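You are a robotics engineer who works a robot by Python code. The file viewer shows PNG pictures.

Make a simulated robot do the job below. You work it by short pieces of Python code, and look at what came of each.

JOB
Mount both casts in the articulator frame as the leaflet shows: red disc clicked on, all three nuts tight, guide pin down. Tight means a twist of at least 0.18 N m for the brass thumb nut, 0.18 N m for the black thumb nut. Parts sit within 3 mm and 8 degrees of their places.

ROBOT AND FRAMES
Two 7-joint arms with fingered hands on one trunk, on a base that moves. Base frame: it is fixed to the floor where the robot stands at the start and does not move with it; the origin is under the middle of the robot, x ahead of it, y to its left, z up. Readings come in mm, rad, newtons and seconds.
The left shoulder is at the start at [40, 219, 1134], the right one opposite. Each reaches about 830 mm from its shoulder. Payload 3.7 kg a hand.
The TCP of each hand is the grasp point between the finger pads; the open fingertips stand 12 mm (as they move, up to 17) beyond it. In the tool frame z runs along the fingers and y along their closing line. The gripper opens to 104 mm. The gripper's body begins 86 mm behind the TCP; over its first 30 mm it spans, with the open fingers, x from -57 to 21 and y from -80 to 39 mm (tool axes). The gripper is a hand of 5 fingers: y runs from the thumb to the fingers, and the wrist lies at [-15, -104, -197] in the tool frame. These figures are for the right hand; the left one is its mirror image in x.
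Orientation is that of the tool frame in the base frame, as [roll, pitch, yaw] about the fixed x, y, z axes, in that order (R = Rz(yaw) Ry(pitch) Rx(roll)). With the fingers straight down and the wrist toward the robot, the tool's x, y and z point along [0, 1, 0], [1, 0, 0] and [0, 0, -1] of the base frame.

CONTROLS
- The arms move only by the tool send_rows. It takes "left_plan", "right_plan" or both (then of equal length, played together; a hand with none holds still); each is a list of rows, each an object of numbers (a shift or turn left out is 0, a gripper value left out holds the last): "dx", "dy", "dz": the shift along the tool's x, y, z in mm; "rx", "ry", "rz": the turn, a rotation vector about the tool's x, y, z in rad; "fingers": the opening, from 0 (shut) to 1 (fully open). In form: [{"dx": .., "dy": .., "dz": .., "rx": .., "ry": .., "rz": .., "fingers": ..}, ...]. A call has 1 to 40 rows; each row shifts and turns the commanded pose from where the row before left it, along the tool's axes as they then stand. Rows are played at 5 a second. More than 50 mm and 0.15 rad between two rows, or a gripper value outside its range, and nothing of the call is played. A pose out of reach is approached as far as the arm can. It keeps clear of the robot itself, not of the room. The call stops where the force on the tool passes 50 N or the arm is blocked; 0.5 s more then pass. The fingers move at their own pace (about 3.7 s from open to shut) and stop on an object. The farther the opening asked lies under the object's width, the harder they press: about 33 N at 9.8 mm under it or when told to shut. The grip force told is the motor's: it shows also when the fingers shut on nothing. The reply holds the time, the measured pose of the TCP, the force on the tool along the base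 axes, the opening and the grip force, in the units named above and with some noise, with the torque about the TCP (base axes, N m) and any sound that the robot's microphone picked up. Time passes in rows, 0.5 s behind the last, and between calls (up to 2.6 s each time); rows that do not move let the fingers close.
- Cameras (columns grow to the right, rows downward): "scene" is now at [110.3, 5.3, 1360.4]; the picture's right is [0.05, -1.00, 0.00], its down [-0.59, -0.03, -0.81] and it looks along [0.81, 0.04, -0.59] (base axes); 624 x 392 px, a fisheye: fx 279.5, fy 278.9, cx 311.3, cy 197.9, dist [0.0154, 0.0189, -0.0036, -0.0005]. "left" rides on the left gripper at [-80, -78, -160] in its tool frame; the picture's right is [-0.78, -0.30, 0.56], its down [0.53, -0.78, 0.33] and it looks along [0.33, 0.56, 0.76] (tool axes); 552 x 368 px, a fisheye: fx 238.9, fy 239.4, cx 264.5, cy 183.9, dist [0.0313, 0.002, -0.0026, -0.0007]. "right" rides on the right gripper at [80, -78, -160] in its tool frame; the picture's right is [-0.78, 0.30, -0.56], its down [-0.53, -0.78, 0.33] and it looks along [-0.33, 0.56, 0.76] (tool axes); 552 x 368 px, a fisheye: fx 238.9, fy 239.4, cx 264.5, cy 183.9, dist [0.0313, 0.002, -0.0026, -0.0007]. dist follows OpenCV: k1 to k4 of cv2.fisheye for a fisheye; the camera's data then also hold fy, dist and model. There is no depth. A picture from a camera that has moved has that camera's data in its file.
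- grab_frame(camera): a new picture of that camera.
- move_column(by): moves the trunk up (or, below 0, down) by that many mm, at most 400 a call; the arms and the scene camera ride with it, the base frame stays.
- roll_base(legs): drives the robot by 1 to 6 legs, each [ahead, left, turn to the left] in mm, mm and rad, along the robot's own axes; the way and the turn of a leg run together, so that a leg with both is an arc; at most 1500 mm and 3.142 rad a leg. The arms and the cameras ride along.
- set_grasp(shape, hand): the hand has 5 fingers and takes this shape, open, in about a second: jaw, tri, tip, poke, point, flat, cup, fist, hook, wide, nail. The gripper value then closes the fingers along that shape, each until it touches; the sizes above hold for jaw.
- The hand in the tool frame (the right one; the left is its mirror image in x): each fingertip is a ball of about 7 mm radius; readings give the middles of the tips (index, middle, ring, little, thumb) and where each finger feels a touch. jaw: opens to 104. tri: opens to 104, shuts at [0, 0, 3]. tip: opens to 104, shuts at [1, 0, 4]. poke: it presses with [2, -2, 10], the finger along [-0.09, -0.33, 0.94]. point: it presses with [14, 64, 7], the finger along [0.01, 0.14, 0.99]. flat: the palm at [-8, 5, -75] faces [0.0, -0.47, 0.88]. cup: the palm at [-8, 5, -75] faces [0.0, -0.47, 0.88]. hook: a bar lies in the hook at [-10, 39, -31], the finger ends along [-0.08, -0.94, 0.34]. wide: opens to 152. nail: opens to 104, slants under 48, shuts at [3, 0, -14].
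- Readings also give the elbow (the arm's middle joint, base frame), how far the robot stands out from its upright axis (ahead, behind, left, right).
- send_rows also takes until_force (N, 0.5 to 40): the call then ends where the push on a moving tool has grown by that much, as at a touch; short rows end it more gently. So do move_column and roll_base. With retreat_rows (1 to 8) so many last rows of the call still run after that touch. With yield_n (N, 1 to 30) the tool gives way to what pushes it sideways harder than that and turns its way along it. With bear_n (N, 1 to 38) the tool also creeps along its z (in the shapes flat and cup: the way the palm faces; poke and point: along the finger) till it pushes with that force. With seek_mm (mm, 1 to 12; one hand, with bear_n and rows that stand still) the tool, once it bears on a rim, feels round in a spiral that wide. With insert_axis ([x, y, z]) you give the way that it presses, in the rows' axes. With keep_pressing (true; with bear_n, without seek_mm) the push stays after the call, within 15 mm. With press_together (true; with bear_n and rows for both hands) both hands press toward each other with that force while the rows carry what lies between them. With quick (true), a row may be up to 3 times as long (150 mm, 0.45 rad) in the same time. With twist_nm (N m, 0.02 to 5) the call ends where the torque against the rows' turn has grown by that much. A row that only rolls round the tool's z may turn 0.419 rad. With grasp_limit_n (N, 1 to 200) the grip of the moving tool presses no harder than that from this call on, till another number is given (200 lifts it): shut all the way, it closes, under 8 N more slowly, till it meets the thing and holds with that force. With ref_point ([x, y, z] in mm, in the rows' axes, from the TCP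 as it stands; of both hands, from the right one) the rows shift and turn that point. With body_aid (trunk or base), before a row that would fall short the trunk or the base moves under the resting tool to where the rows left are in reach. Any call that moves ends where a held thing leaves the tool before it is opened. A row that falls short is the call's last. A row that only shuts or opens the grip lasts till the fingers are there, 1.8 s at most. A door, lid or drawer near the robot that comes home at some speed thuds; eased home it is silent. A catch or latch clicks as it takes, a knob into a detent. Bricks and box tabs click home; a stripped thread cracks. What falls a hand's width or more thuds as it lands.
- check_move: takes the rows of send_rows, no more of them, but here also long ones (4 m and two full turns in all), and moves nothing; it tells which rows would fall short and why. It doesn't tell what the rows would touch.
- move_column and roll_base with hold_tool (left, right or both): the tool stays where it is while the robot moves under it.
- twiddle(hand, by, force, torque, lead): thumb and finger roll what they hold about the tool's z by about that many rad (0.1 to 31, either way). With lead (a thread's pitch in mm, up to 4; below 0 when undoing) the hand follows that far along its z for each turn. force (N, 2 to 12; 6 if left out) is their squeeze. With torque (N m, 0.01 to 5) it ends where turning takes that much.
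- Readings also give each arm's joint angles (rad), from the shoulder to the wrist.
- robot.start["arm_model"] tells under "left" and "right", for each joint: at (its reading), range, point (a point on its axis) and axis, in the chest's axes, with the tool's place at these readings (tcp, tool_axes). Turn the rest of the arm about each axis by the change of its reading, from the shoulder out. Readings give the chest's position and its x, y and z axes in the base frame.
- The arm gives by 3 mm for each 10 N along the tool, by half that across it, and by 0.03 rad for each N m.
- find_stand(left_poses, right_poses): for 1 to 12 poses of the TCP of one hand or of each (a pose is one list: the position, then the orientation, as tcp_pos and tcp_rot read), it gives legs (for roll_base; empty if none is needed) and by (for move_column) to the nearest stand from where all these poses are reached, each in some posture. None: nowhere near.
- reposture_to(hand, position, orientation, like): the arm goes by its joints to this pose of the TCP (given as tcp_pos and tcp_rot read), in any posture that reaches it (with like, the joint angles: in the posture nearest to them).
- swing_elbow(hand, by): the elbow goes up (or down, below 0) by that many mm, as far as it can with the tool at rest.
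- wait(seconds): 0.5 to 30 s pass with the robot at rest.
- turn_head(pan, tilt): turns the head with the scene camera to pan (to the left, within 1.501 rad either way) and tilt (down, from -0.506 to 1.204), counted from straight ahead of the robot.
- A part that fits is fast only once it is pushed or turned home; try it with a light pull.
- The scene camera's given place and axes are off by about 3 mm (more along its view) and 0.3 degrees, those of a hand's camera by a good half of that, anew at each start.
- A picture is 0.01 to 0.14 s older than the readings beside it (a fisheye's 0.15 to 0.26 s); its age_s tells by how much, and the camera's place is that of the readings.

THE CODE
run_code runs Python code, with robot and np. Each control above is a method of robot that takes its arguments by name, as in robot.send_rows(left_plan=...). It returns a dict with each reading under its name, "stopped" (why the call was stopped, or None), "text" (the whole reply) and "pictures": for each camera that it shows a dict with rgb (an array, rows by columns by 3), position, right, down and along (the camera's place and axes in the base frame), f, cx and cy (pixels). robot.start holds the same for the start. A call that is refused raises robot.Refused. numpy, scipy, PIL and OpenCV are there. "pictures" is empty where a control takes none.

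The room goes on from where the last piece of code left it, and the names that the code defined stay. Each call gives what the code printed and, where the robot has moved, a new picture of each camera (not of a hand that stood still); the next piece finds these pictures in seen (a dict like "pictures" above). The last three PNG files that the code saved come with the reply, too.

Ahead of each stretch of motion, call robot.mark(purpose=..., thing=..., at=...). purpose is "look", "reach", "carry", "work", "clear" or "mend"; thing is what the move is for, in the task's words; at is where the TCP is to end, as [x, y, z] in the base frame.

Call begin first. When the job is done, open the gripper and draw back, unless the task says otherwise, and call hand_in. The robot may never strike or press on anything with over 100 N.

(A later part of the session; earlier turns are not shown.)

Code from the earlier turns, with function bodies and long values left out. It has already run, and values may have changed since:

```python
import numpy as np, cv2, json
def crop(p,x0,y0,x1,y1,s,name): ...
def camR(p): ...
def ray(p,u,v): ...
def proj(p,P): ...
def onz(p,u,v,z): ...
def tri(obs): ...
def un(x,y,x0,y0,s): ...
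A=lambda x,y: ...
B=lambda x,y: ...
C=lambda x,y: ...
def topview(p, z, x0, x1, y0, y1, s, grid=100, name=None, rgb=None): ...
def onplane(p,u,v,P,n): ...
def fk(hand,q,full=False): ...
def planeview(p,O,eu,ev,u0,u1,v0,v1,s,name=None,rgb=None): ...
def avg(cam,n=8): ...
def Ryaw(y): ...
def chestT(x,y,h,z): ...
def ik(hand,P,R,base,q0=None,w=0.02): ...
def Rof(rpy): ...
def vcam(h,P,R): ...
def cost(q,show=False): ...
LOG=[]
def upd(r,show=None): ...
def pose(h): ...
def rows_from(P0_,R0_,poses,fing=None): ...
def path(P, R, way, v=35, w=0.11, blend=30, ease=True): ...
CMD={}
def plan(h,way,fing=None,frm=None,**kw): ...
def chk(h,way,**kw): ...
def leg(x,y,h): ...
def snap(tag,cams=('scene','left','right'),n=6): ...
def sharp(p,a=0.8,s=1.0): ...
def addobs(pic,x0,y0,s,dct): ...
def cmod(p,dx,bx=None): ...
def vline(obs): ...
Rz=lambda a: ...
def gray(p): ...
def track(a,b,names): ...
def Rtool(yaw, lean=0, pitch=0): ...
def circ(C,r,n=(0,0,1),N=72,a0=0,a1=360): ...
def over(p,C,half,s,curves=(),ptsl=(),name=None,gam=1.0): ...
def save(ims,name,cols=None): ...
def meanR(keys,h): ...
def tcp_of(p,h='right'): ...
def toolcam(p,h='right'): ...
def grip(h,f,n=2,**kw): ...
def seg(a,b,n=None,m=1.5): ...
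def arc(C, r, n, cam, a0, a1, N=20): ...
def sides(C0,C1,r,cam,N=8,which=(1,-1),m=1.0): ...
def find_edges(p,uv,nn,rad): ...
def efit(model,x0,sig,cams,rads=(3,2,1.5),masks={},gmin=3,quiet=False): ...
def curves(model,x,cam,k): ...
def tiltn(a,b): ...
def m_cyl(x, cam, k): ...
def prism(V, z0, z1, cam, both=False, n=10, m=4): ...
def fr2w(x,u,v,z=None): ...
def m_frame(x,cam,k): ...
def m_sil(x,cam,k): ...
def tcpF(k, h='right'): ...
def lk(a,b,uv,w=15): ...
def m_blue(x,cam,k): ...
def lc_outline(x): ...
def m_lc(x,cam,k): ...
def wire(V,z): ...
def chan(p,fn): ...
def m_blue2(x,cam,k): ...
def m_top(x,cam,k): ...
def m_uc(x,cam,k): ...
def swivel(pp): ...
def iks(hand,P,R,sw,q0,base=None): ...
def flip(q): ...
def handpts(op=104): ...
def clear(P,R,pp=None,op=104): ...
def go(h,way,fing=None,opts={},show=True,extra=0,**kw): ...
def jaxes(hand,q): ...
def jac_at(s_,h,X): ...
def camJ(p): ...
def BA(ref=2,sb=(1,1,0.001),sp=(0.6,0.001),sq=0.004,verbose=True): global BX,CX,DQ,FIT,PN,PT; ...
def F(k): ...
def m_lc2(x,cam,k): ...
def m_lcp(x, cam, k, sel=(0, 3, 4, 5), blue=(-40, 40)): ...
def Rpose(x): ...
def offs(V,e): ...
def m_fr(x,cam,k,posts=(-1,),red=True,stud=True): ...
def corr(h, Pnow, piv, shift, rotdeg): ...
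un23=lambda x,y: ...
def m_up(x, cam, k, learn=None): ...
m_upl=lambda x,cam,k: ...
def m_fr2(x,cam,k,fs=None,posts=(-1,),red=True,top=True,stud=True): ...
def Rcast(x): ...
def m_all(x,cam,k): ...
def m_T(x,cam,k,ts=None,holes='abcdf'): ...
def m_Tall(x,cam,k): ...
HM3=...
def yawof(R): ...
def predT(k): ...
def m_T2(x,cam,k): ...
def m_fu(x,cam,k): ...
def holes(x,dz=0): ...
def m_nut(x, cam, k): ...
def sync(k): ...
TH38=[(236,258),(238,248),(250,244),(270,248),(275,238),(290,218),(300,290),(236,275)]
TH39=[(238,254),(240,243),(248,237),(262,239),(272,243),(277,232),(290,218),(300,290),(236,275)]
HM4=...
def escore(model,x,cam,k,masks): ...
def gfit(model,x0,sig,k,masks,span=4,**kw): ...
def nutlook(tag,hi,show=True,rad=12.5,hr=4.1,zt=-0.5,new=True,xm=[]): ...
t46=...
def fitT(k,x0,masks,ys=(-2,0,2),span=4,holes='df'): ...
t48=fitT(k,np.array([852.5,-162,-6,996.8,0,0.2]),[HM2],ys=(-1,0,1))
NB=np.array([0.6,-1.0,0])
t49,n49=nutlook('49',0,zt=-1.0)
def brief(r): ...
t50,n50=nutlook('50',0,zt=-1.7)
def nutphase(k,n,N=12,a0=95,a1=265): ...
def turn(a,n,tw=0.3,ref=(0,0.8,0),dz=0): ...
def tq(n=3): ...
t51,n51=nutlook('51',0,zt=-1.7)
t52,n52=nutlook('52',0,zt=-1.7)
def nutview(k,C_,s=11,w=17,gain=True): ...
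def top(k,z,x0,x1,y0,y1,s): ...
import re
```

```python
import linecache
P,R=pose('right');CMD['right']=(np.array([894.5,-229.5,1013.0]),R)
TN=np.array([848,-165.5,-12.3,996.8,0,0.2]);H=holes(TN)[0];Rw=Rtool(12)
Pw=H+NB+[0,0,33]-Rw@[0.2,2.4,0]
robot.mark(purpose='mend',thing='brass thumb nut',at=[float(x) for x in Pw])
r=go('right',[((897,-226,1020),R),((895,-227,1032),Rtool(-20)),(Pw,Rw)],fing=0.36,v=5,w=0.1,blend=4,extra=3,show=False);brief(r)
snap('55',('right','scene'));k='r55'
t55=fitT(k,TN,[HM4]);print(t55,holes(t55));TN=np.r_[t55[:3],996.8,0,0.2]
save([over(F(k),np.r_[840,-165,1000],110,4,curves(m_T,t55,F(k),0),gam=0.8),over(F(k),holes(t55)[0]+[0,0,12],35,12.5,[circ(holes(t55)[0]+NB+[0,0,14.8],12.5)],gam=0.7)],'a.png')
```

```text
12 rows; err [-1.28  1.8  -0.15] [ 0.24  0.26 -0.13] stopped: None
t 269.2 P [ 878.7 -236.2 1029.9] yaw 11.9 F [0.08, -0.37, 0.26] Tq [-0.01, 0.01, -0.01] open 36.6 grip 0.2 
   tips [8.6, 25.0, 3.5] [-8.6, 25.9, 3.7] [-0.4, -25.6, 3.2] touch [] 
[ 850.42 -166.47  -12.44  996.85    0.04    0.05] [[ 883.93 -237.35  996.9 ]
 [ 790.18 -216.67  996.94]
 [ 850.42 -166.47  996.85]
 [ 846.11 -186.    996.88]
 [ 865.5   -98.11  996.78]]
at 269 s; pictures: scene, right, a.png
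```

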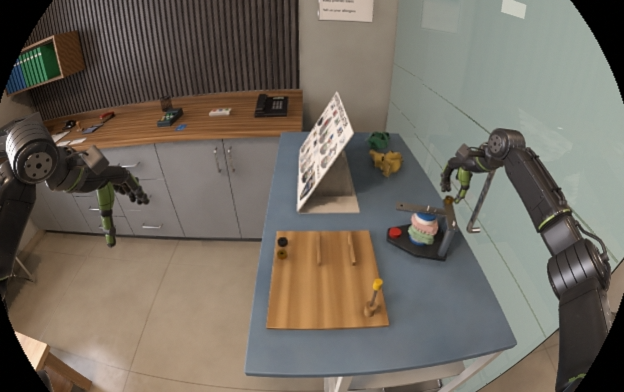

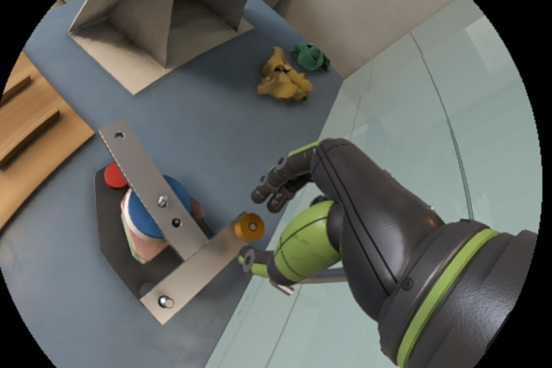

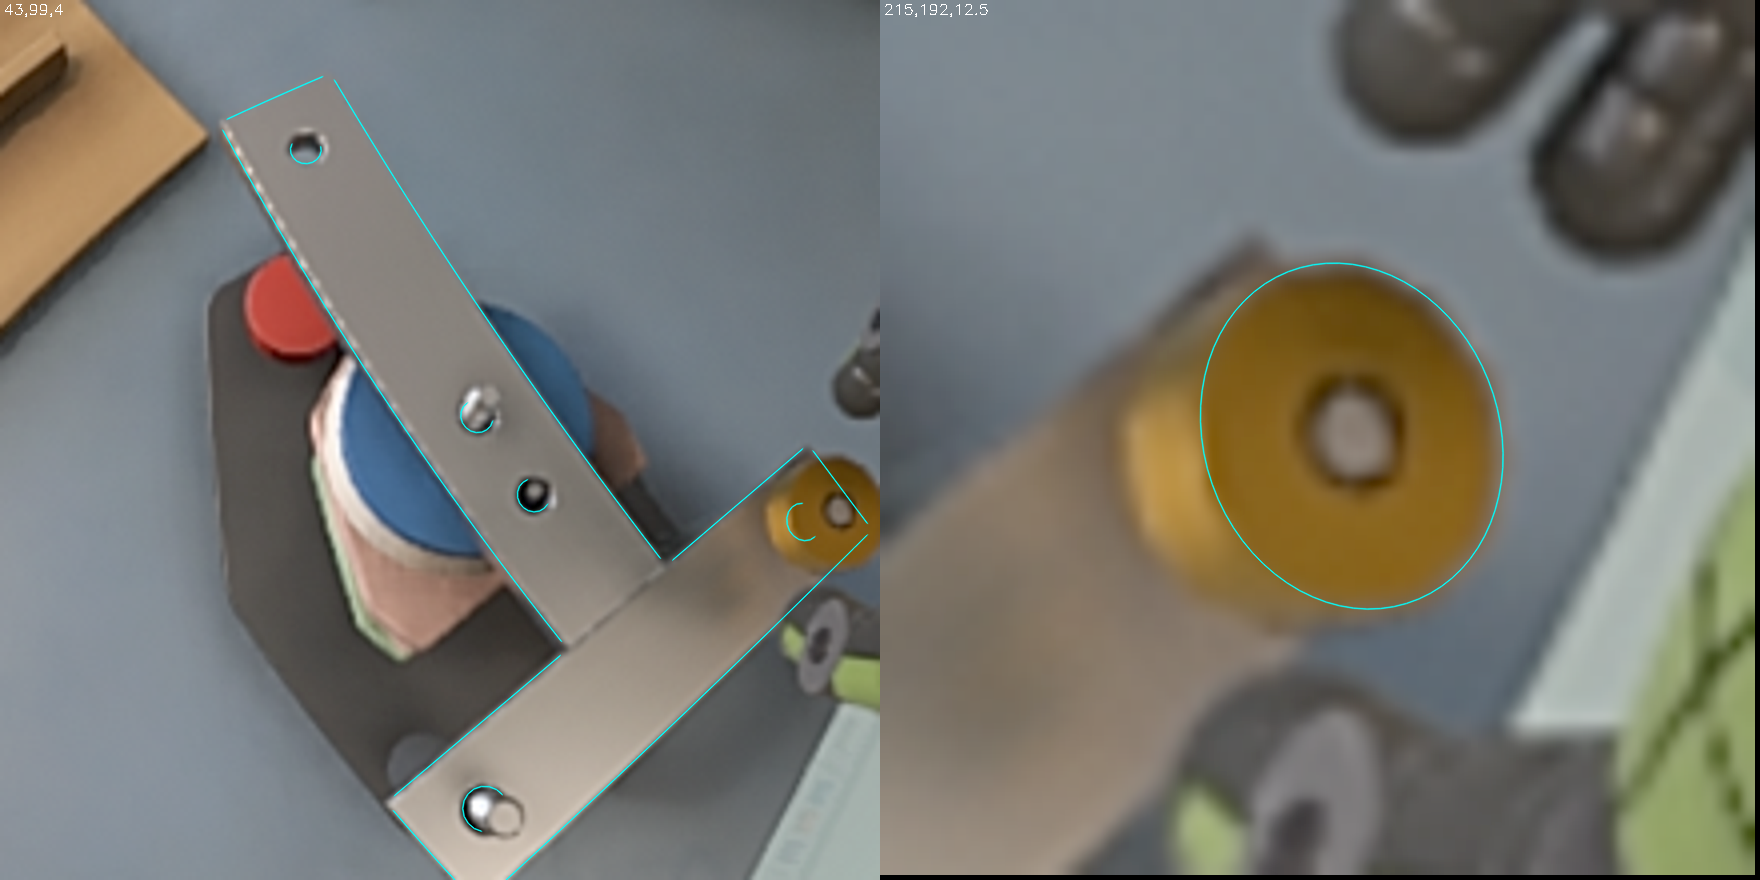

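```python
def nutfit(k,t,hi,mask=[TH39],rad=12.5,hr=4.1,z=14.8):
    return gfit(m_nut,np.r_[holes(t)[hi]+NB+[0,0,z],rad,10.7,0,0,hr],[1.5,1.5,.05,.05,.1,.1,.1,.1],k,mask,quiet=True,span=2.4)
NN={k:nutfit(k,t,0) for k,t in(('r46',t46),('r48',t48),('r49',t49),('r50',t50),('r51',t51),('r52',t52),('r55',t55))}
for k,n in NN.items(): print(k,n[:3],[(N,nutphase(k,n,N)) for N in(8,10,12,16)])
V=[nutview(k,n[:3],s=8,w=16) for k,n in NN.items()]
save([v[i] for i in range(3) for v in V],'a.png',7)
```

```text
r46 [ 886.77 -211.12 1010.34] [(8, (16.8, 0.09)), (10, (-5.6, 0.05)), (12, (-12.2, 0.12)), (16, (-10.4, 0.01))]
r48 [ 892.97 -227.26 1010.56] [(8, (5.8, 0.14)), (10, (-8.8, 0.03)), (12, (3.5, 0.13)), (16, (5.3, 0.07))]
r49 [ 893.76 -227.94 1011.07] [(8, (12.2, 0.08)), (10, (-11.8, 0.09)), (12, (8.0, 0.17)), (16, (0.9, 0.04))]
r50 [ 894.59 -228.46 1011.54] [(8, (5.9, 0.03)), (10, (-10.2, 0.03)), (12, (10.7, 0.18)), (16, (3.1, 0.07))]
r51 [ 894.04 -228.45 1011.01] [(8, (0.6, 0.05)), (10, (-16.1, 0.05)), (12, (6.3, 0.07)), (16, (4.2, 0.05))]
r52 [ 893.45 -228.61 1011.81] [(8, (21.5, 0.14)), (10, (-9.8, 0.07)), (12, (11.6, 0.09)), (16, (4.7, 0.03))]
r55 [ 884.41 -238.05 1011.69] [(8, (10.0, 0.11)), (10, (-0.6, 0.05)), (12, (3.2, 0.1)), (16, (-4.0, 0.01))]
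at 269 s; pictures: a.png
```

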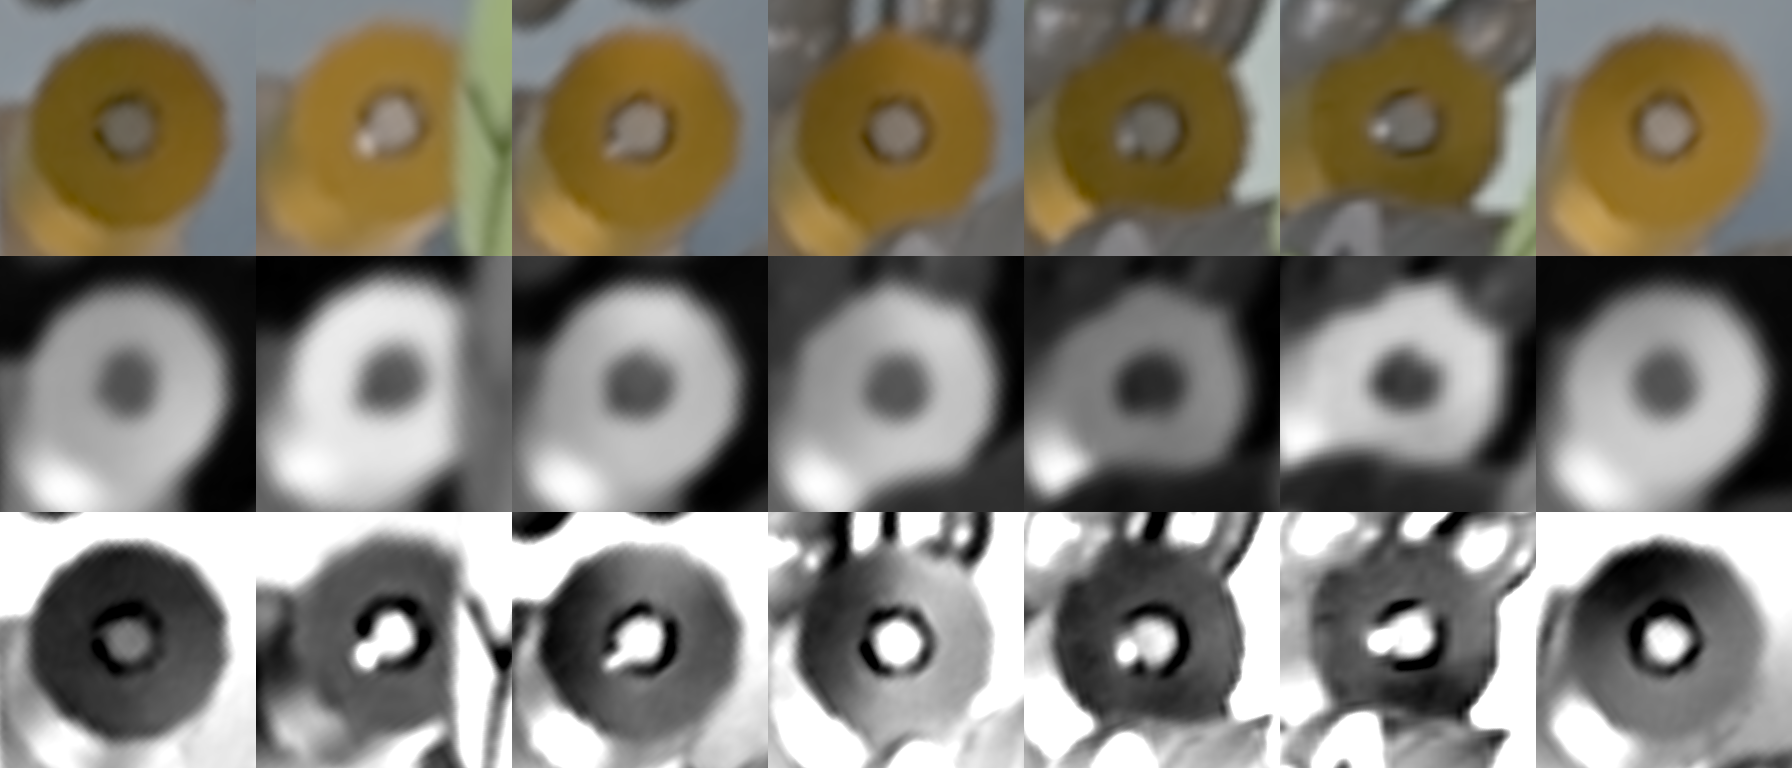

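```python
import matplotlib; matplotlib.use('Agg'); import matplotlib.pyplot as plt
```

```text
Traceback (most recent call last):
  File "code96", line 2, in <module>
    import matplotlib; matplotlib.use('Agg'); import matplotlib.pyplot as plt
    ^^^^^^^^^^^^^^^^^
ModuleNotFoundError: No module named 'matplotlib'
at 269 s; pictures: none, as the robot has not moved
```

```python
from scipy.ndimage import map_coordinates,gaussian_filter1d
def polar(k,C,a0=-200,a1=160,r0=10,r1=15,dr=0.04,da=0.25):
    cam=F(k);A=np.radians(np.arange(a0,a1,da));Rr=np.arange(r1,r0,-dr)
    X=C+np.stack([Rr[:,None]*np.cos(A),Rr[:,None]*np.sin(A),0*Rr[:,None]*A],-1);uv=proj(cam,X).astype(np.float32)
    return cv2.remap(cam['rgbf'].astype(np.float32),uv[...,0],uv[...,1],cv2.INTER_LANCZOS4)
ims=[]
for k,t in(('r46',t46),('r49',t49),('r50',t50),('r51',t51),('r52',t52),('r55',t55)):
    im=polar(k,NN[k][:3],-200+t[2],160+t[2]);im=(np.clip(im/200,0,1)**0.7*255).astype(np.uint8).copy()
    for a in np.arange(14.5-210,160,30): cv2.line(im,(int((a+200)*4),0),(int((a+200)*4),12),(255,0,0),1)
    cv2.putText(im,k,(3,120),0,0.5,(255,255,255),1);ims.append(im)
save(ims,'a.png',1)
```

```text
at 269 s; pictures: a.png
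```

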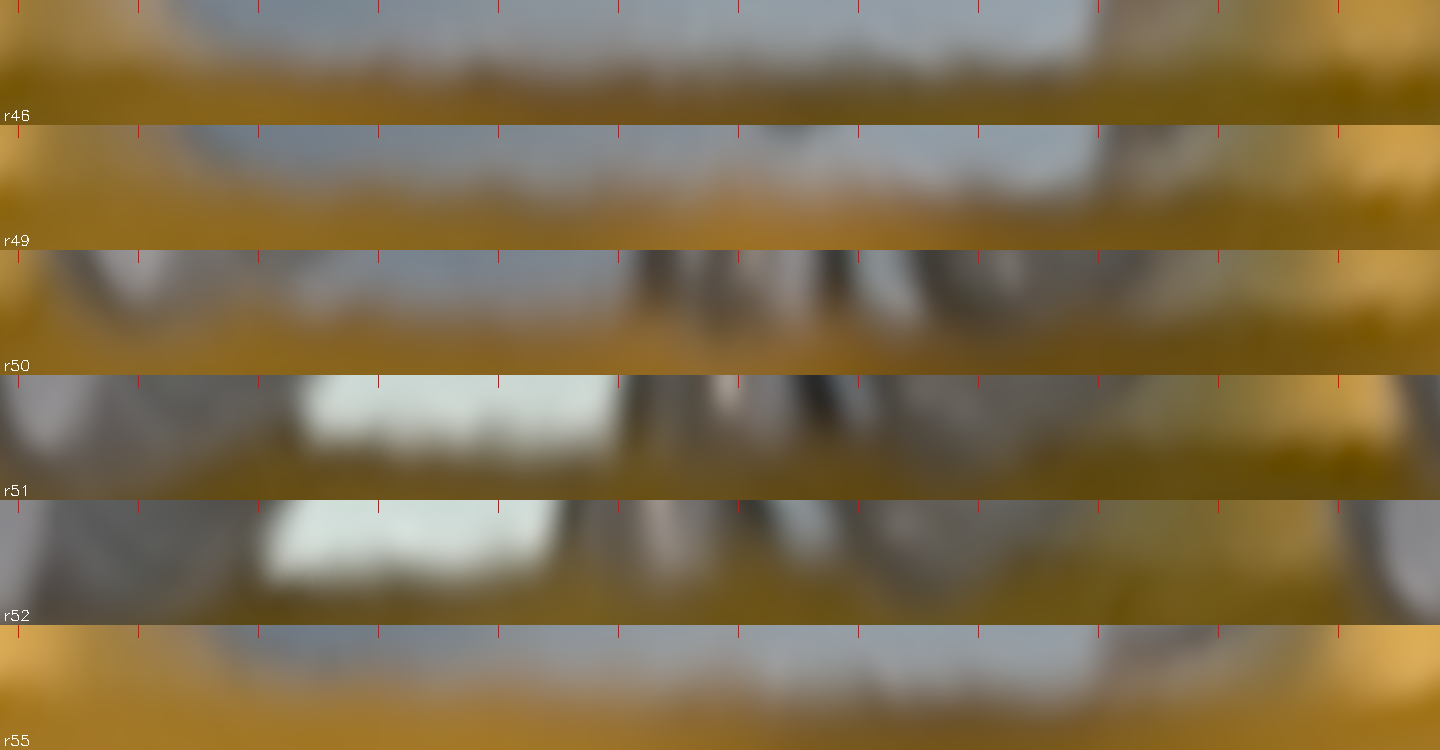

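```python
sync('r55');H=holes(t55)[0];Rw=Rtool(12)
Pw=H+NB+[0,0,13.9]-Rw@[0.2,1.2,0]
robot.mark(purpose='work',thing='brass thumb nut',at=[float(x) for x in Pw])
r=brief(upd(robot.set_grasp(shape='tip',hand='right')))
CMD['right']=tcpF('r55')
r=go('right',[(Pw+[0,0,15],Rw)],fing=0.32,v=1.2,extra=0,show=False,opts=dict(grasp_limit_n=20));brief(r)
r=go('right',[(Pw,Rw)],fing=0.32,v=3,extra=3,show=False);brief(r)
t56,n56=nutlook('56',0,zt=-1.0)
```

```text
t 270.1 P [ 878.7 -236.  1030.1] yaw 11.9 F [0.1, 0.1, 0.6] Tq [0.02, -0.01, 0.0] open 90.2 grip 0.2 
   tips [0.9, 59.2, 2.5] [-9.3, -2.6, -45.7] [-0.4, -58.0, 0.7] touch [] 
7 rows; err [-0.9  0.3  0.2] [-0.05 -0.05 -0.01] stopped: None
t 273.1 P [ 882.5 -238.5 1026. ] yaw 12.0 F [-0.1, -0.2, -0.4] Tq [0.0, 0.0, -0.01] open 31.0 grip 0.0 
   tips [-0.3, 22.8, 4.3] [-8.2, -4.3, -46.4] [0.4, -25.3, 3.0] touch [] 
7 rows; err [-1.5  1.1  0.3] [-0.05 -0.05 -0.01] stopped: None
t 275.1 P [ 881.9 -237.7 1011.1] yaw 12.0 F [0.06, -0.24, 0.16] Tq [-0.01, 0.0, 0.03] open 31.0 grip 0.0 
   tips [-0.3, 22.8, 4.3] [-8.2, -4.3, -46.4] [0.4, -25.3, 3.0] touch [] 
T [ 849.2  -166.41  -12.36  995.5    -0.02    0.05] TCP [ 882.18 -238.41 1009.43] 
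TCP-hole [-0.64 -1.16 13.86] hole in tool [ 1.04  0.9  13.85] 
nut in tool [ 0.49  0.74 -1.  ] tilt [-1.7   2.77] nut-hole [-0.02 -0.53 14.85] if on axis [-0.25 -0.38 15.23]
at 275 s; pictures: scene, right, a.png
```

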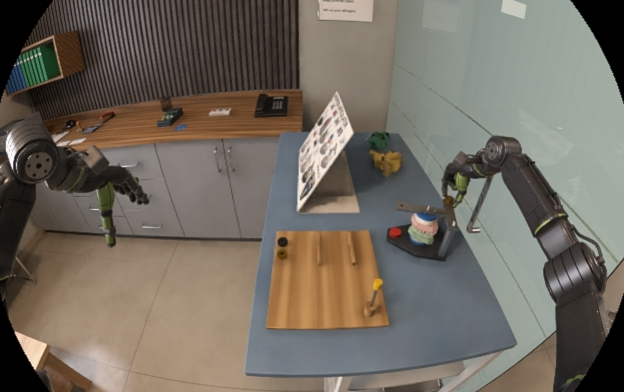

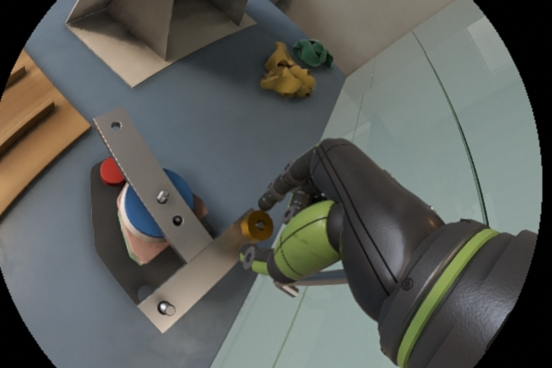

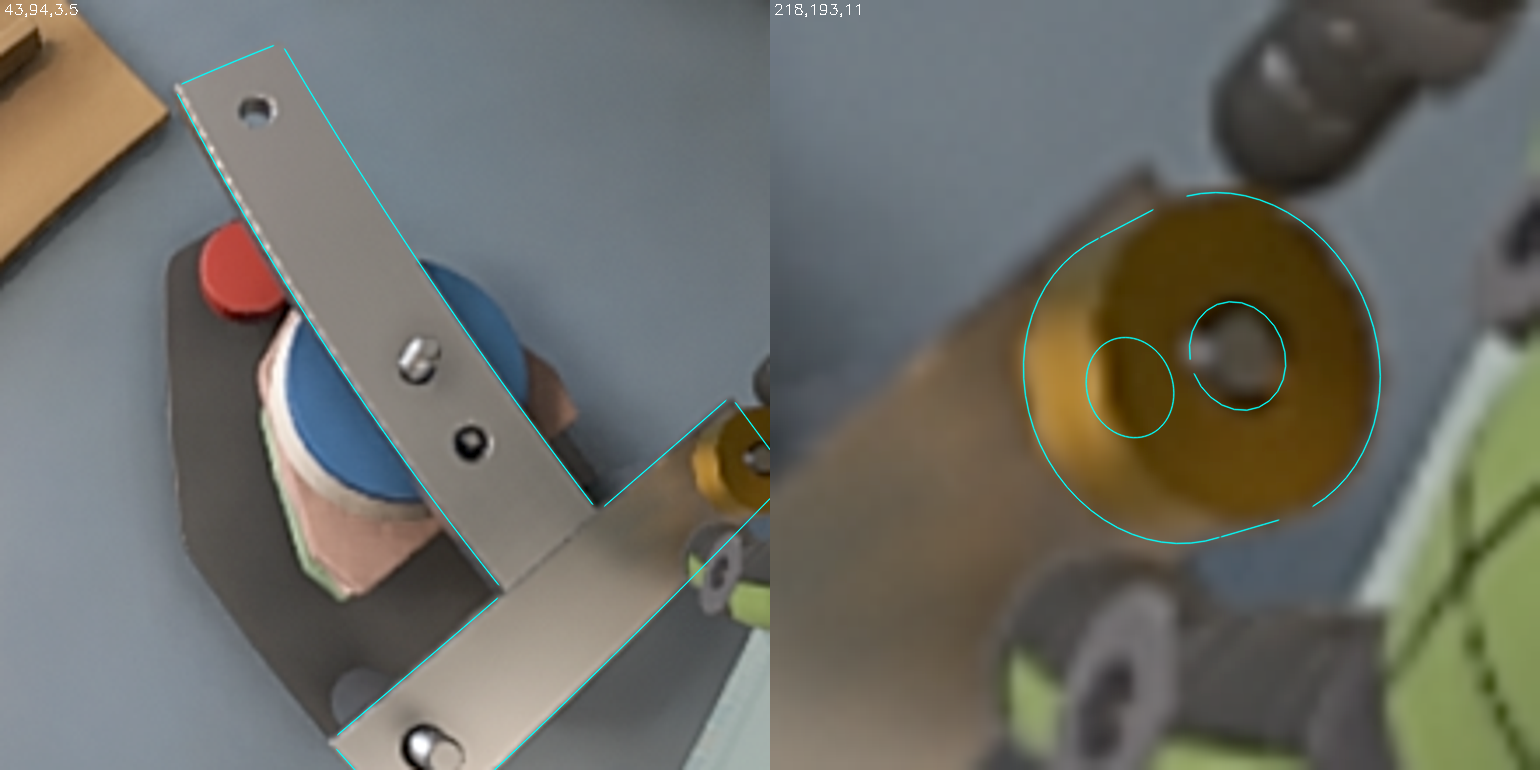

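```python
r=brief(upd(robot.twiddle(hand='right',by=2.0,lead=1.25,force=12,torque=0.24)))
r=brief(upd(robot.wait(seconds=0.5)))
t57,n57=nutlook('57',0,zt=-1.0)
for k,t in(('r56',t56),('r57',t57)):
    NN[k]=nutfit(k,t,0);ph=nutphase(k,NN[k]);print(k,ph,(ph[0]-t[2])%30)
```

```text
t 307.4 P [ 897.  -233.1 1005.2] yaw -46.8 F [0.18, 0.61, 0.29] Tq [-0.01, -0.01, -0.01] open 33.1 grip 0.1 
   tips [-0.3, 22.8, 4.3] [-8.2, -4.3, -46.4] [0.2, -23.7, 3.7] touch [] the twist at the wrist rose to the torque asked for
    fingers rolled: 1.763
    strokes: 4
t 307.9 P [ 897.  -233.1 1005.2] yaw -46.8 F [0.11, -0.27, -0.03] Tq [0.04, 0.0, 0.0] open 33.1 grip 0.1 
   tips [-0.3, 22.8, 4.3] [-8.2, -4.3, -46.4] [0.2, -23.7, 3.7] touch [] 
T [ 849.66 -170.15  -14.64  996.2     0.09    0.64] TCP [ 897.06 -234.1  1004.09] 
TCP-hole [16.64  8.16  7.13] hole in tool [-17.78  -5.46   6.95] 
nut in tool [ 2.7   1.51 -0.98] tilt [-3.65  1.26] nut-hole [19.63  8.9   8.14] if on axis [19.67  0.09 -4.47]
r56 (-0.9, 0.15) 11.455372826725837
r57 (-8.9, 0.24) 5.740871826560024
at 308 s; pictures: scene, right, a.png
```

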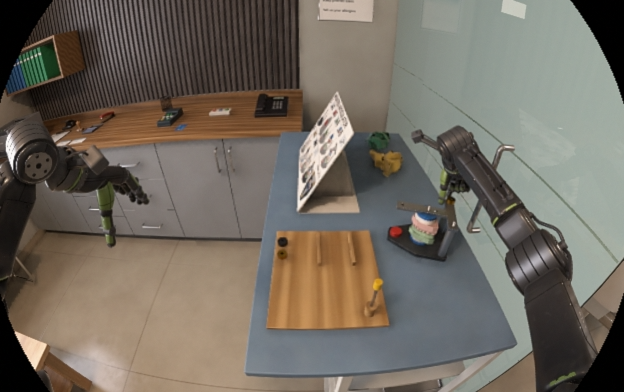

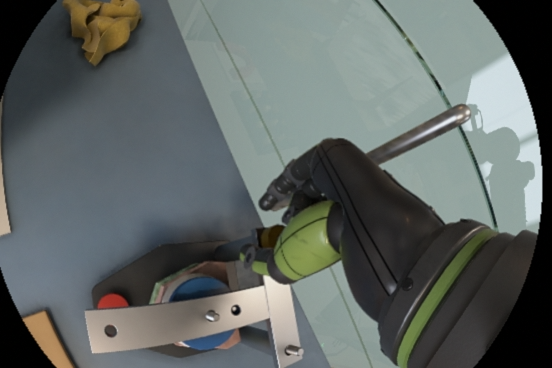

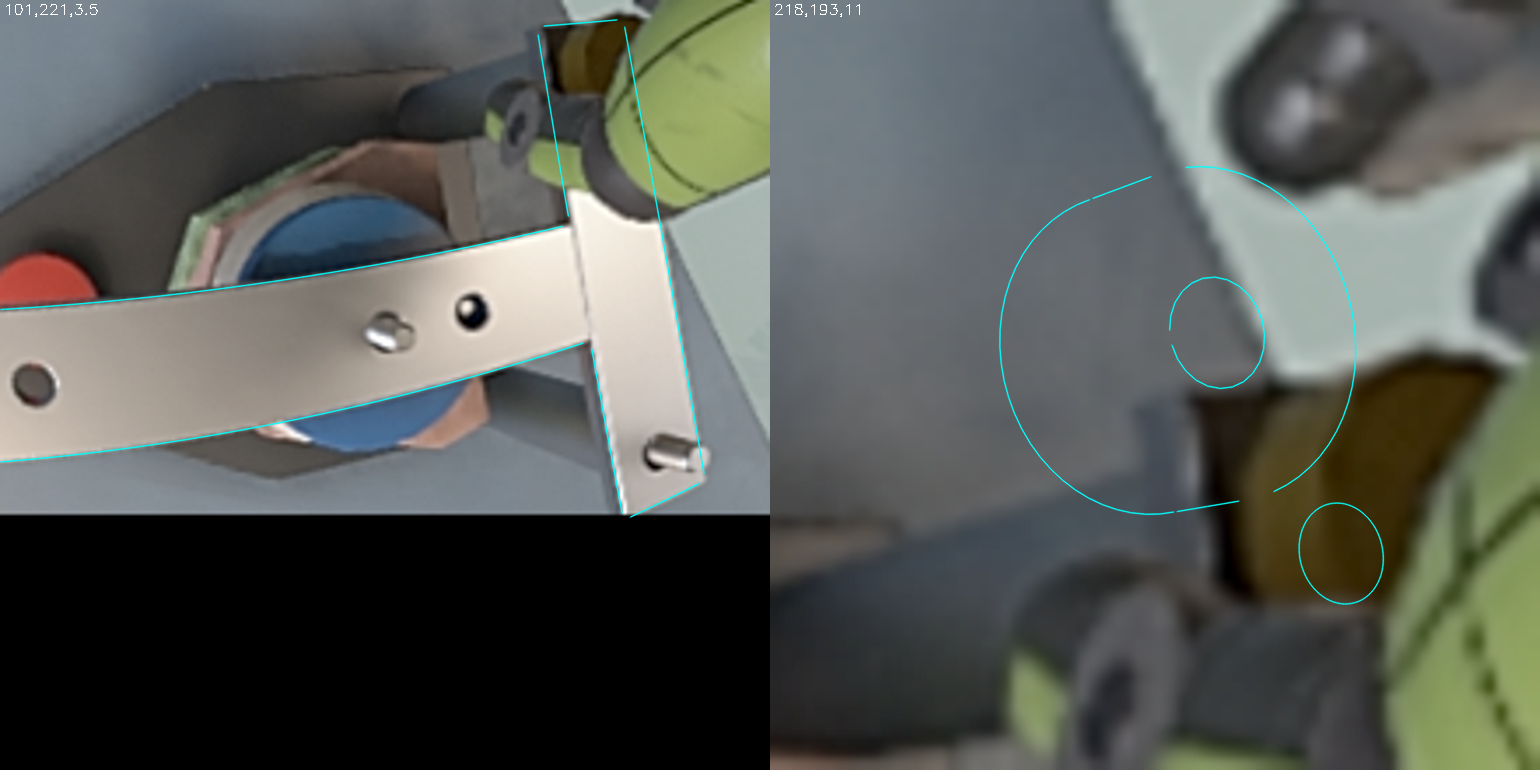

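```python
TN=np.r_[t57[:3],996.8,0,0.2];sync('r57');P,R=CMD['right'];H=holes(TN)[0]
Pw=H+[-2,2,36]
robot.mark(purpose='clear',thing='brass thumb nut',at=[float(x) for x in Pw])
r=go('right',[(P+[1,1,24],R),(Pw,Rtool(5))],v=7,w=0.13,blend=5,extra=3,show=False);brief(r)
snap('58',('right',));k='r58'
t58=fitT(k,TN,[HM4]);print(t58,holes(t58));TN=np.r_[t58[:3],996.8,0,0.2]
NN[k]=nutfit(k,t58,0);ph=nutphase(k,NN[k]);print(k,ph,(ph[0]-t58[2])%30)
save([over(F(k),np.r_[840,-165,1000],110,4,curves(m_T,t58,F(k),0),gam=0.8),over(F(k),holes(t58)[0]+[0,0,12],35,12.5,[],gam=0.7)],'a.png')
def unroll(lst,name='b.png',ph0=14.5):
    ims=[]
    for k,t in lst:
        im=polar(k,NN[k][:3],-200+t[2],160+t[2]);im=(np.clip(im/200,0,1)**0.7*255).astype(np.uint8).copy()
        for a in np.arange(ph0-210,160,30): cv2.line(im,(int((a+200)*4),0),(int((a+200)*4),12),(255,0,0),1)
        cv2.putText(im,k,(3,120),0,0.5,(255,255,255),1);ims.append(im)
    save(ims,name,1)
unroll((('r49',t49),('r55',t55),('r56',t56),('r58',t58)))
```

```text
13 rows; err [1.37 0.47 0.05] [-0.01  0.09 -0.29] stopped: None
t 311.2 P [ 879.8 -239.8 1033.1] yaw 4.7 F [-0.12, -0.14, 0.4] Tq [-0.03, 0.0, 0.0] open 33.1 grip 0.0 
   tips [-0.3, 22.8, 4.3] [-8.2, -4.3, -46.4] [0.2, -23.7, 3.7] touch [] 
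[ 850.11 -168.6   -14.78  996.44   -0.08    0.04] [[ 880.7  -240.79  996.53]
 [ 787.88 -216.3   996.39]
 [ 850.11 -168.6   996.44]
 [ 845.01 -187.93  996.45]
 [ 867.98 -100.91  996.42]]
r58 (-9.0, 0.13) 5.784497166459094
at 311 s; pictures: scene, right, a.png, b.png
```

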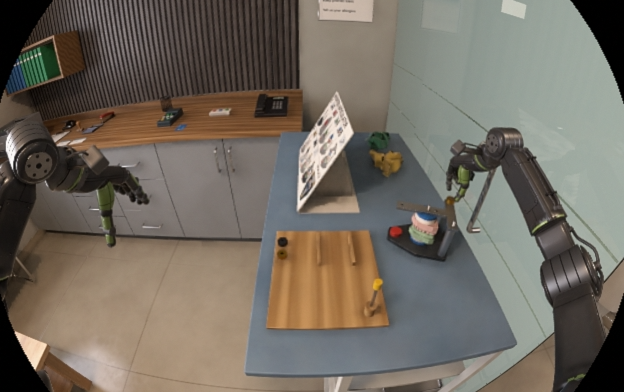

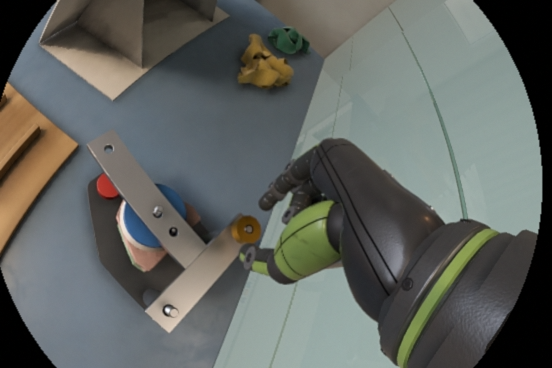

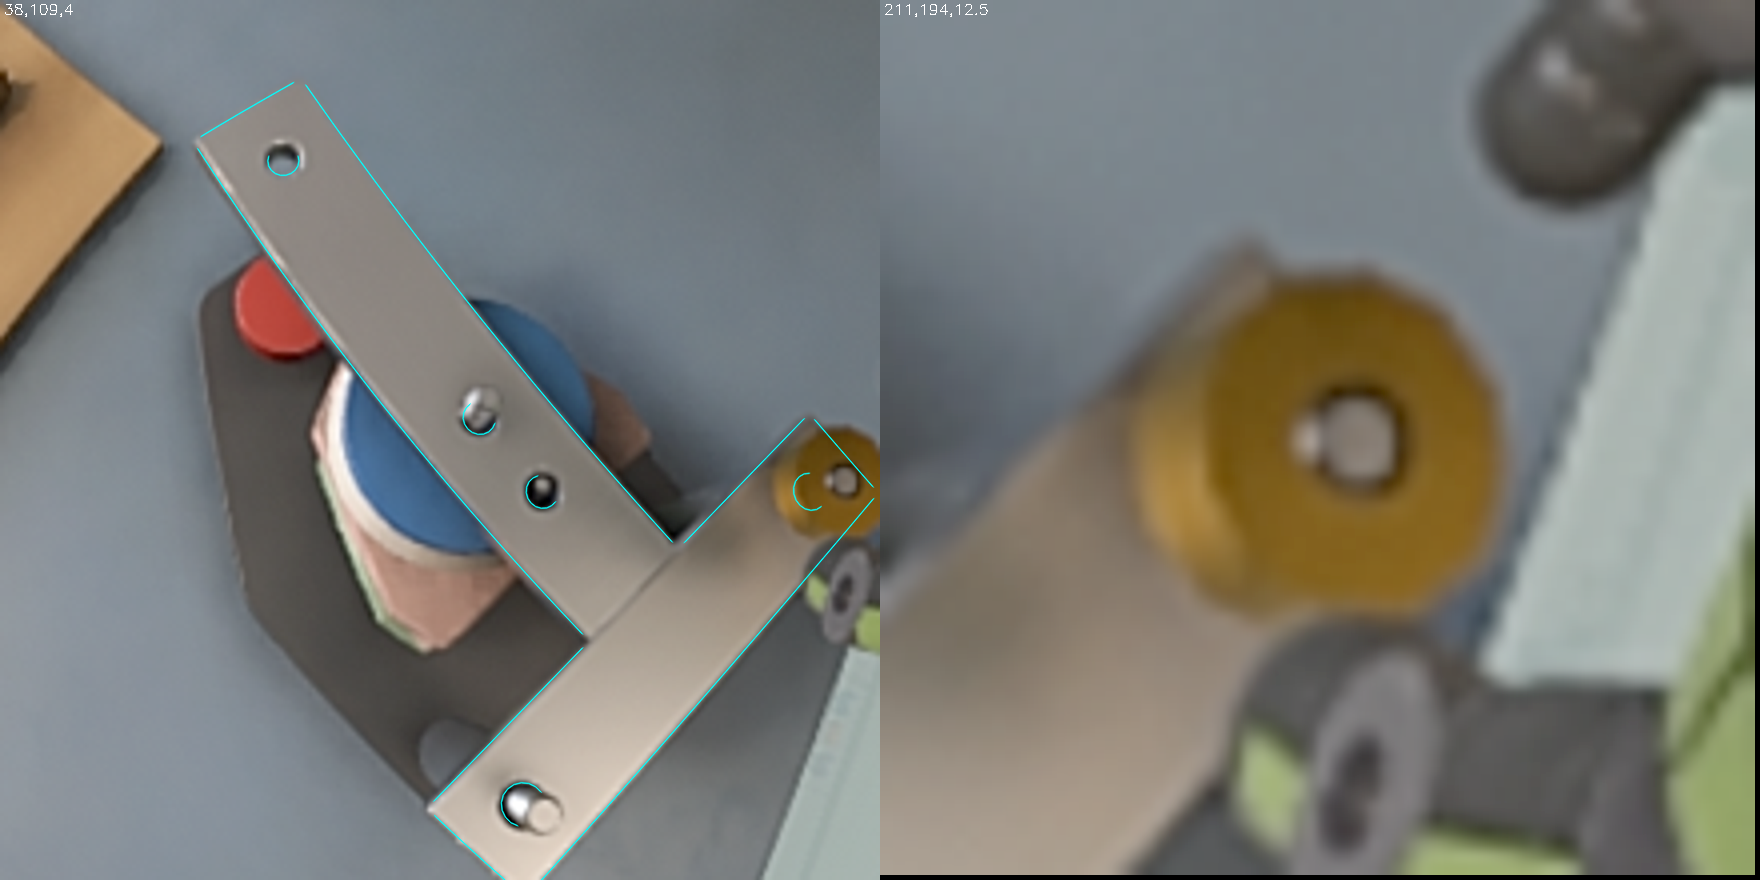

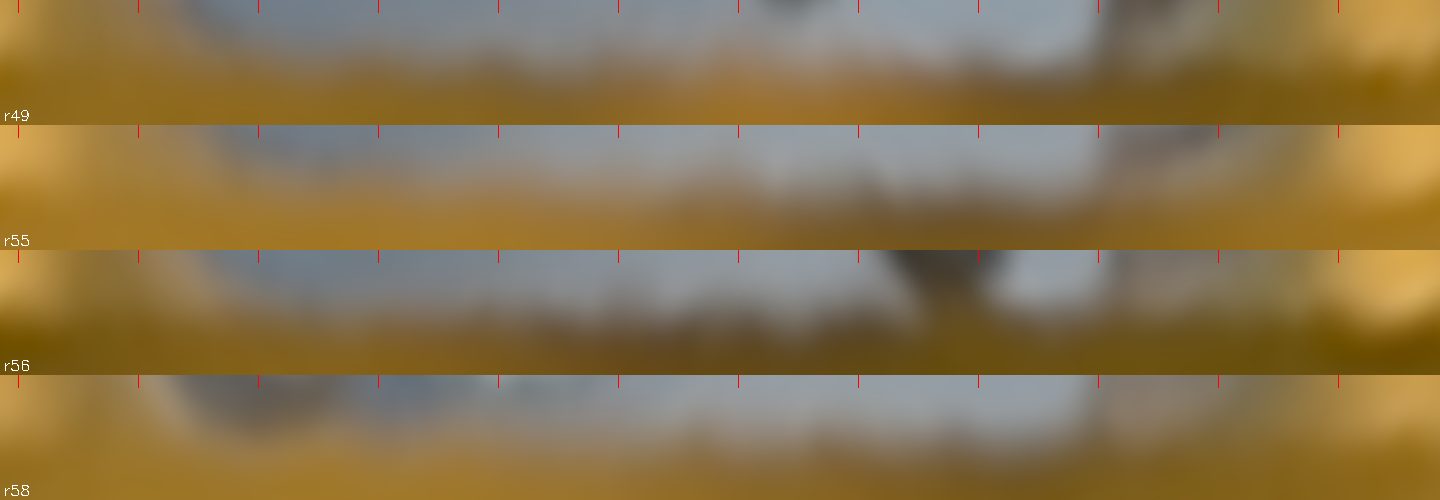

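```python
sync('r58')
N1=np.array([778.5,203.6,902.2]);Rn=Rtool(25)
robot.mark(purpose='reach',thing='brass thumb nut',at=[float(x) for x in N1])
r=go('right',[((850,-130,1055),Rtool(9)),(N1+[3,-15,110],Rn),(N1+[0,0,32],Rn)],fing=0.36,v=28,blend=50,extra=3,show=False);brief(r)
snap('59',('right',));k='r59'
n59=gfit(m_nut,np.r_[N1,12.5,10.7,0,0,4.1],[3,3,.3,.1,.5,.01,.01,.2],k,[HM3])
P,R=tcpF(k);print(P,R.T@(n59[:3]-P))
over(F(k),N1+[15,0,10],60,9,curves(m_nut,n59,F(k),0),name='a.png',gam=0.7);
```

```text
21 rows; err [-2.   0.6  0.2] [ 0.14 -0.03  0.05] stopped: None
t 316.8 P [776.5 204.2 934.4] yaw 25.0 F [0.02, 0.01, -0.3] Tq [-0.02, -0.02, 0.04] open 37.7 grip 0.0 
   tips [-0.1, 25.4, 4.4] [-8.2, -4.3, -46.4] [0.0, -26.1, 2.9] touch [] 
fit [778.43 204.07 902.15  12.42  10.62  -0.     0.     4.08] 
 +- [0.19 0.1  0.3  0.07 0.34 0.01 0.01 0.09] med px 0.14 n 94
[777.72 203.94 934.28] [-0.23  0.63 32.13]
at 317 s; pictures: scene, right, a.png
```

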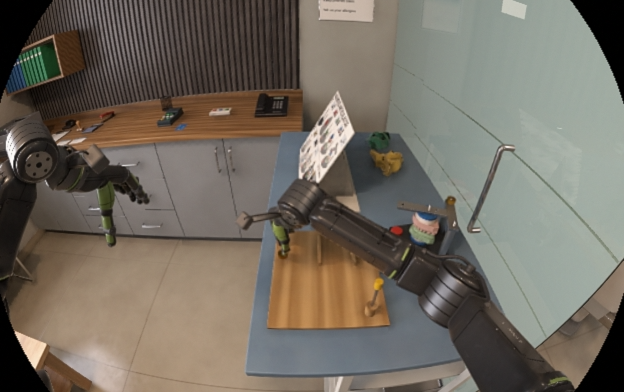

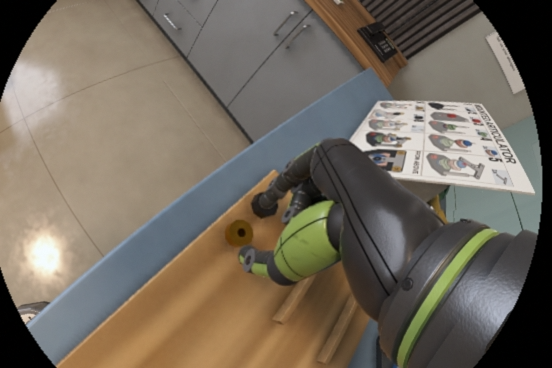

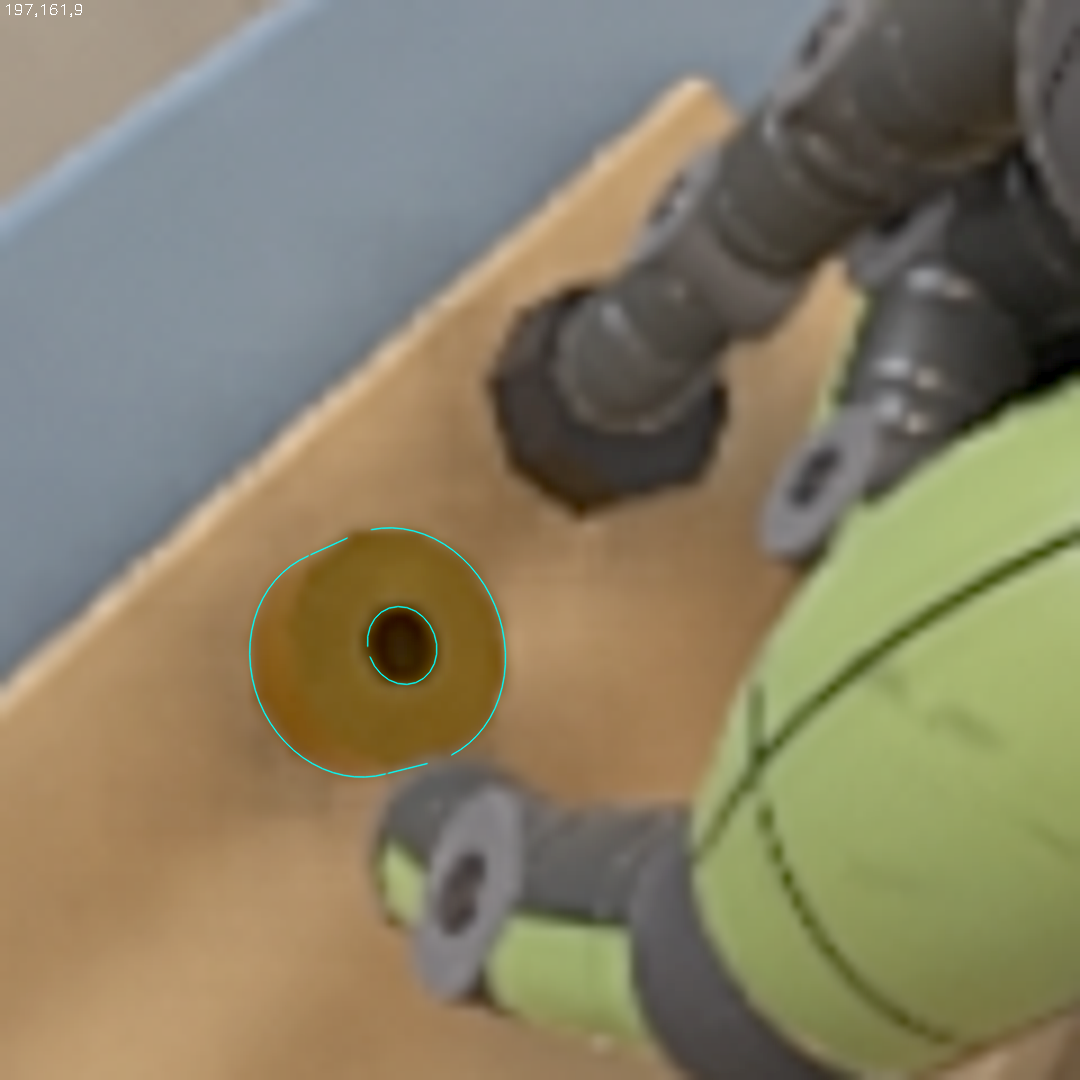

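```python
CMD['right']=(P,Rn);Pn=n59[:3]-Rn@[0.2,1.0,-0.3]
r=go('right',[(Pn,Rn)],fing=0.325,v=8,opts=dict(until_force=3.5),extra=2,show=False);brief(r)
snap('60',('right',));k='r60'
n60=gfit(m_nut,n59,[3,3,.3,.1,.5,.01,.01,.2],k,[TH38],span=2.4)
P,R=tcpF(k);nt=R.T@(n60[:3]-P);print(P,nt)
over(F(k),N1,40,12,curves(m_nut,n60,F(k),0),name='a.png',gam=0.8);
```

```text
6 rows; err [-0.71  0.43 -1.35] [0.3  0.04 0.16] stopped: None
t 318.8 P [776.9 203.9 900.5] yaw 25.2 F [-0.22, 0.1, -0.23] Tq [0.03, 0.05, 0.01] open 35.6 grip 0.0 
   tips [-0.3, 24.4, 4.6] [-8.2, -4.3, -46.4] [0.4, -25.2, 3.2] touch [] 
fit [777.74 203.82 902.17  12.44  10.49  -0.     0.     4.08] 
 +- [0.22 0.1  0.29 0.07 0.3  0.01 0.01 0.09] med px 0.16 n 94
[777.92 202.28 901.18] [ 1.48  0.49 -0.98]
at 319 s; pictures: scene, right, a.png
```

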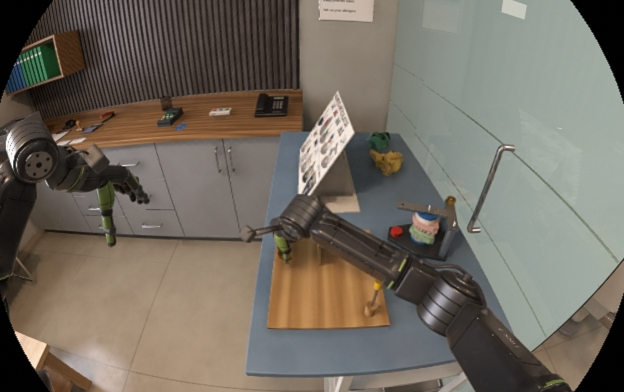

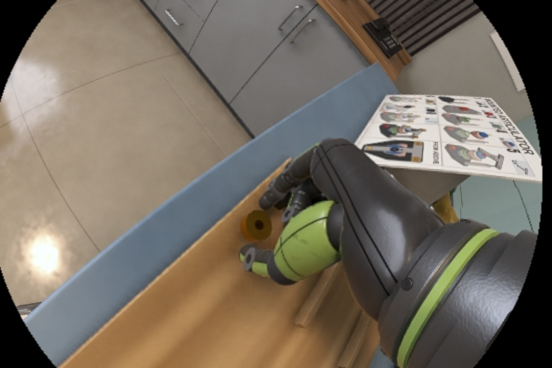

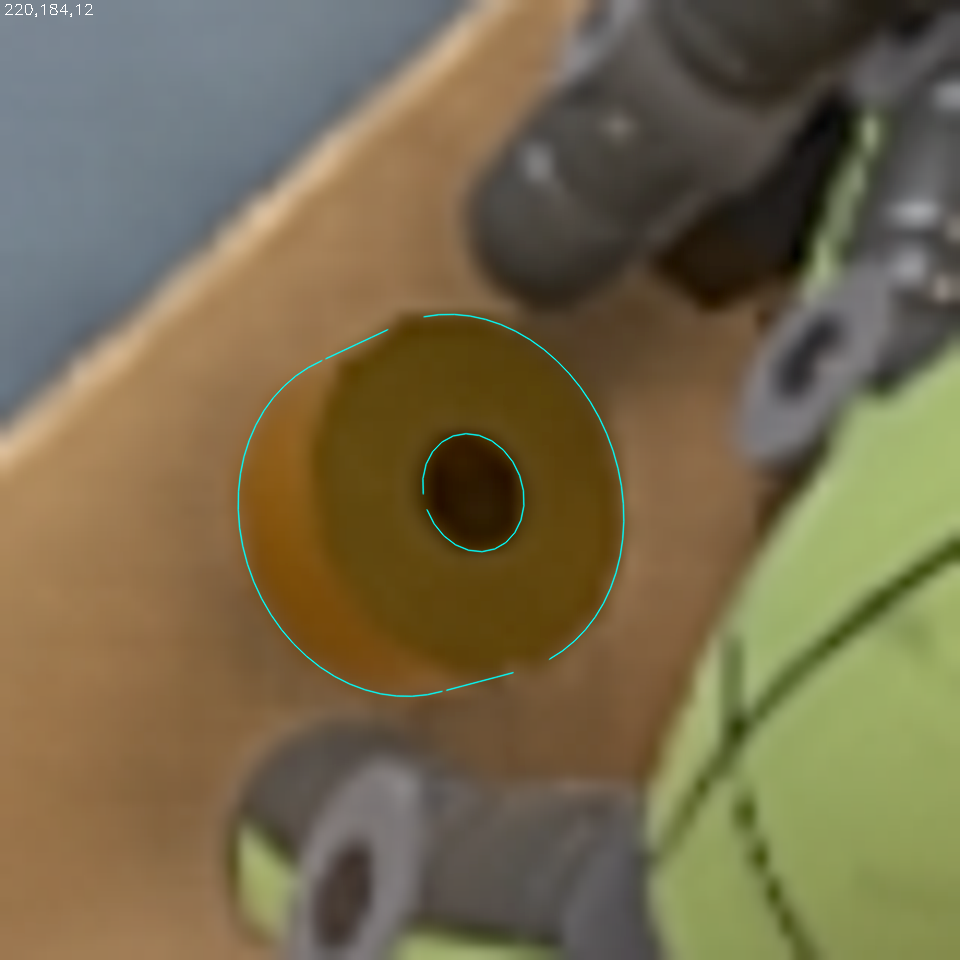

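```python
r=brief(upd(robot.send_rows(right_plan=[{'dx':1.2,'dy':-0.5,'dz':-0.2},{'fingers':0},{},{},{}],grasp_limit_n=10)))
snap('61',('right',));k='r61'
n61=gfit(m_nut,n60,[3,3,.3,.05,.1,2,2,.1],k,[TH39],span=1.6)
P,R=tcpF(k);nt=R.T@(n61[:3]-P);print(P,nt)
over(F(k),N1,40,12,curves(m_nut,n61,F(k),0),name='a.png',gam=0.8);
H=holes(TN)[1]
for y in(-30,-20,-10,0,10): print(y,clear(H+[0,0,14],Rtool(y)))
```

```text
t 320.8 P [775.7 204.1 902.4] yaw 25.2 F [0.21, 0.19, 0.18] Tq [0.01, -0.01, -0.02] open 23.6 grip 4.1 
   tips [-0.1, 18.0, 4.4] [-8.8, -2.9, -56.0] [0.2, -18.5, 2.6] touch [[2.9, 13.2, 4.1], [0.0, -13.1, 2.9]] 
fit [775.74 206.62 902.24  12.47  10.51  -0.4    1.03   4.08] 
 +- [0.22 0.12 0.29 0.04 0.1  1.19 1.19 0.07] med px 0.12 n 81
[775.02 205.07 902.69] [1.1  1.31 0.45]
-30 {'leaflet': 223, 'pin': 200, 'posts': 23, 'glass': 132, 'handle': 126, 'uc': 296, 'zmin': 998}
-20 {'leaflet': 243, 'pin': 206, 'posts': 22, 'glass': 133, 'handle': 130, 'uc': 302, 'zmin': 998}
-10 {'leaflet': 260, 'pin': 202, 'posts': 22, 'glass': 135, 'handle': 130, 'uc': 306, 'zmin': 998}
0 {'leaflet': 253, 'pin': 204, 'posts': 22, 'glass': 126, 'handle': 127, 'uc': 315, 'zmin': 998}
10 {'leaflet': 246, 'pin': 209, 'posts': 21, 'glass': 108, 'handle': 127, 'uc': 326, 'zmin': 998}
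at 321 s; pictures: scene, right, a.png
```

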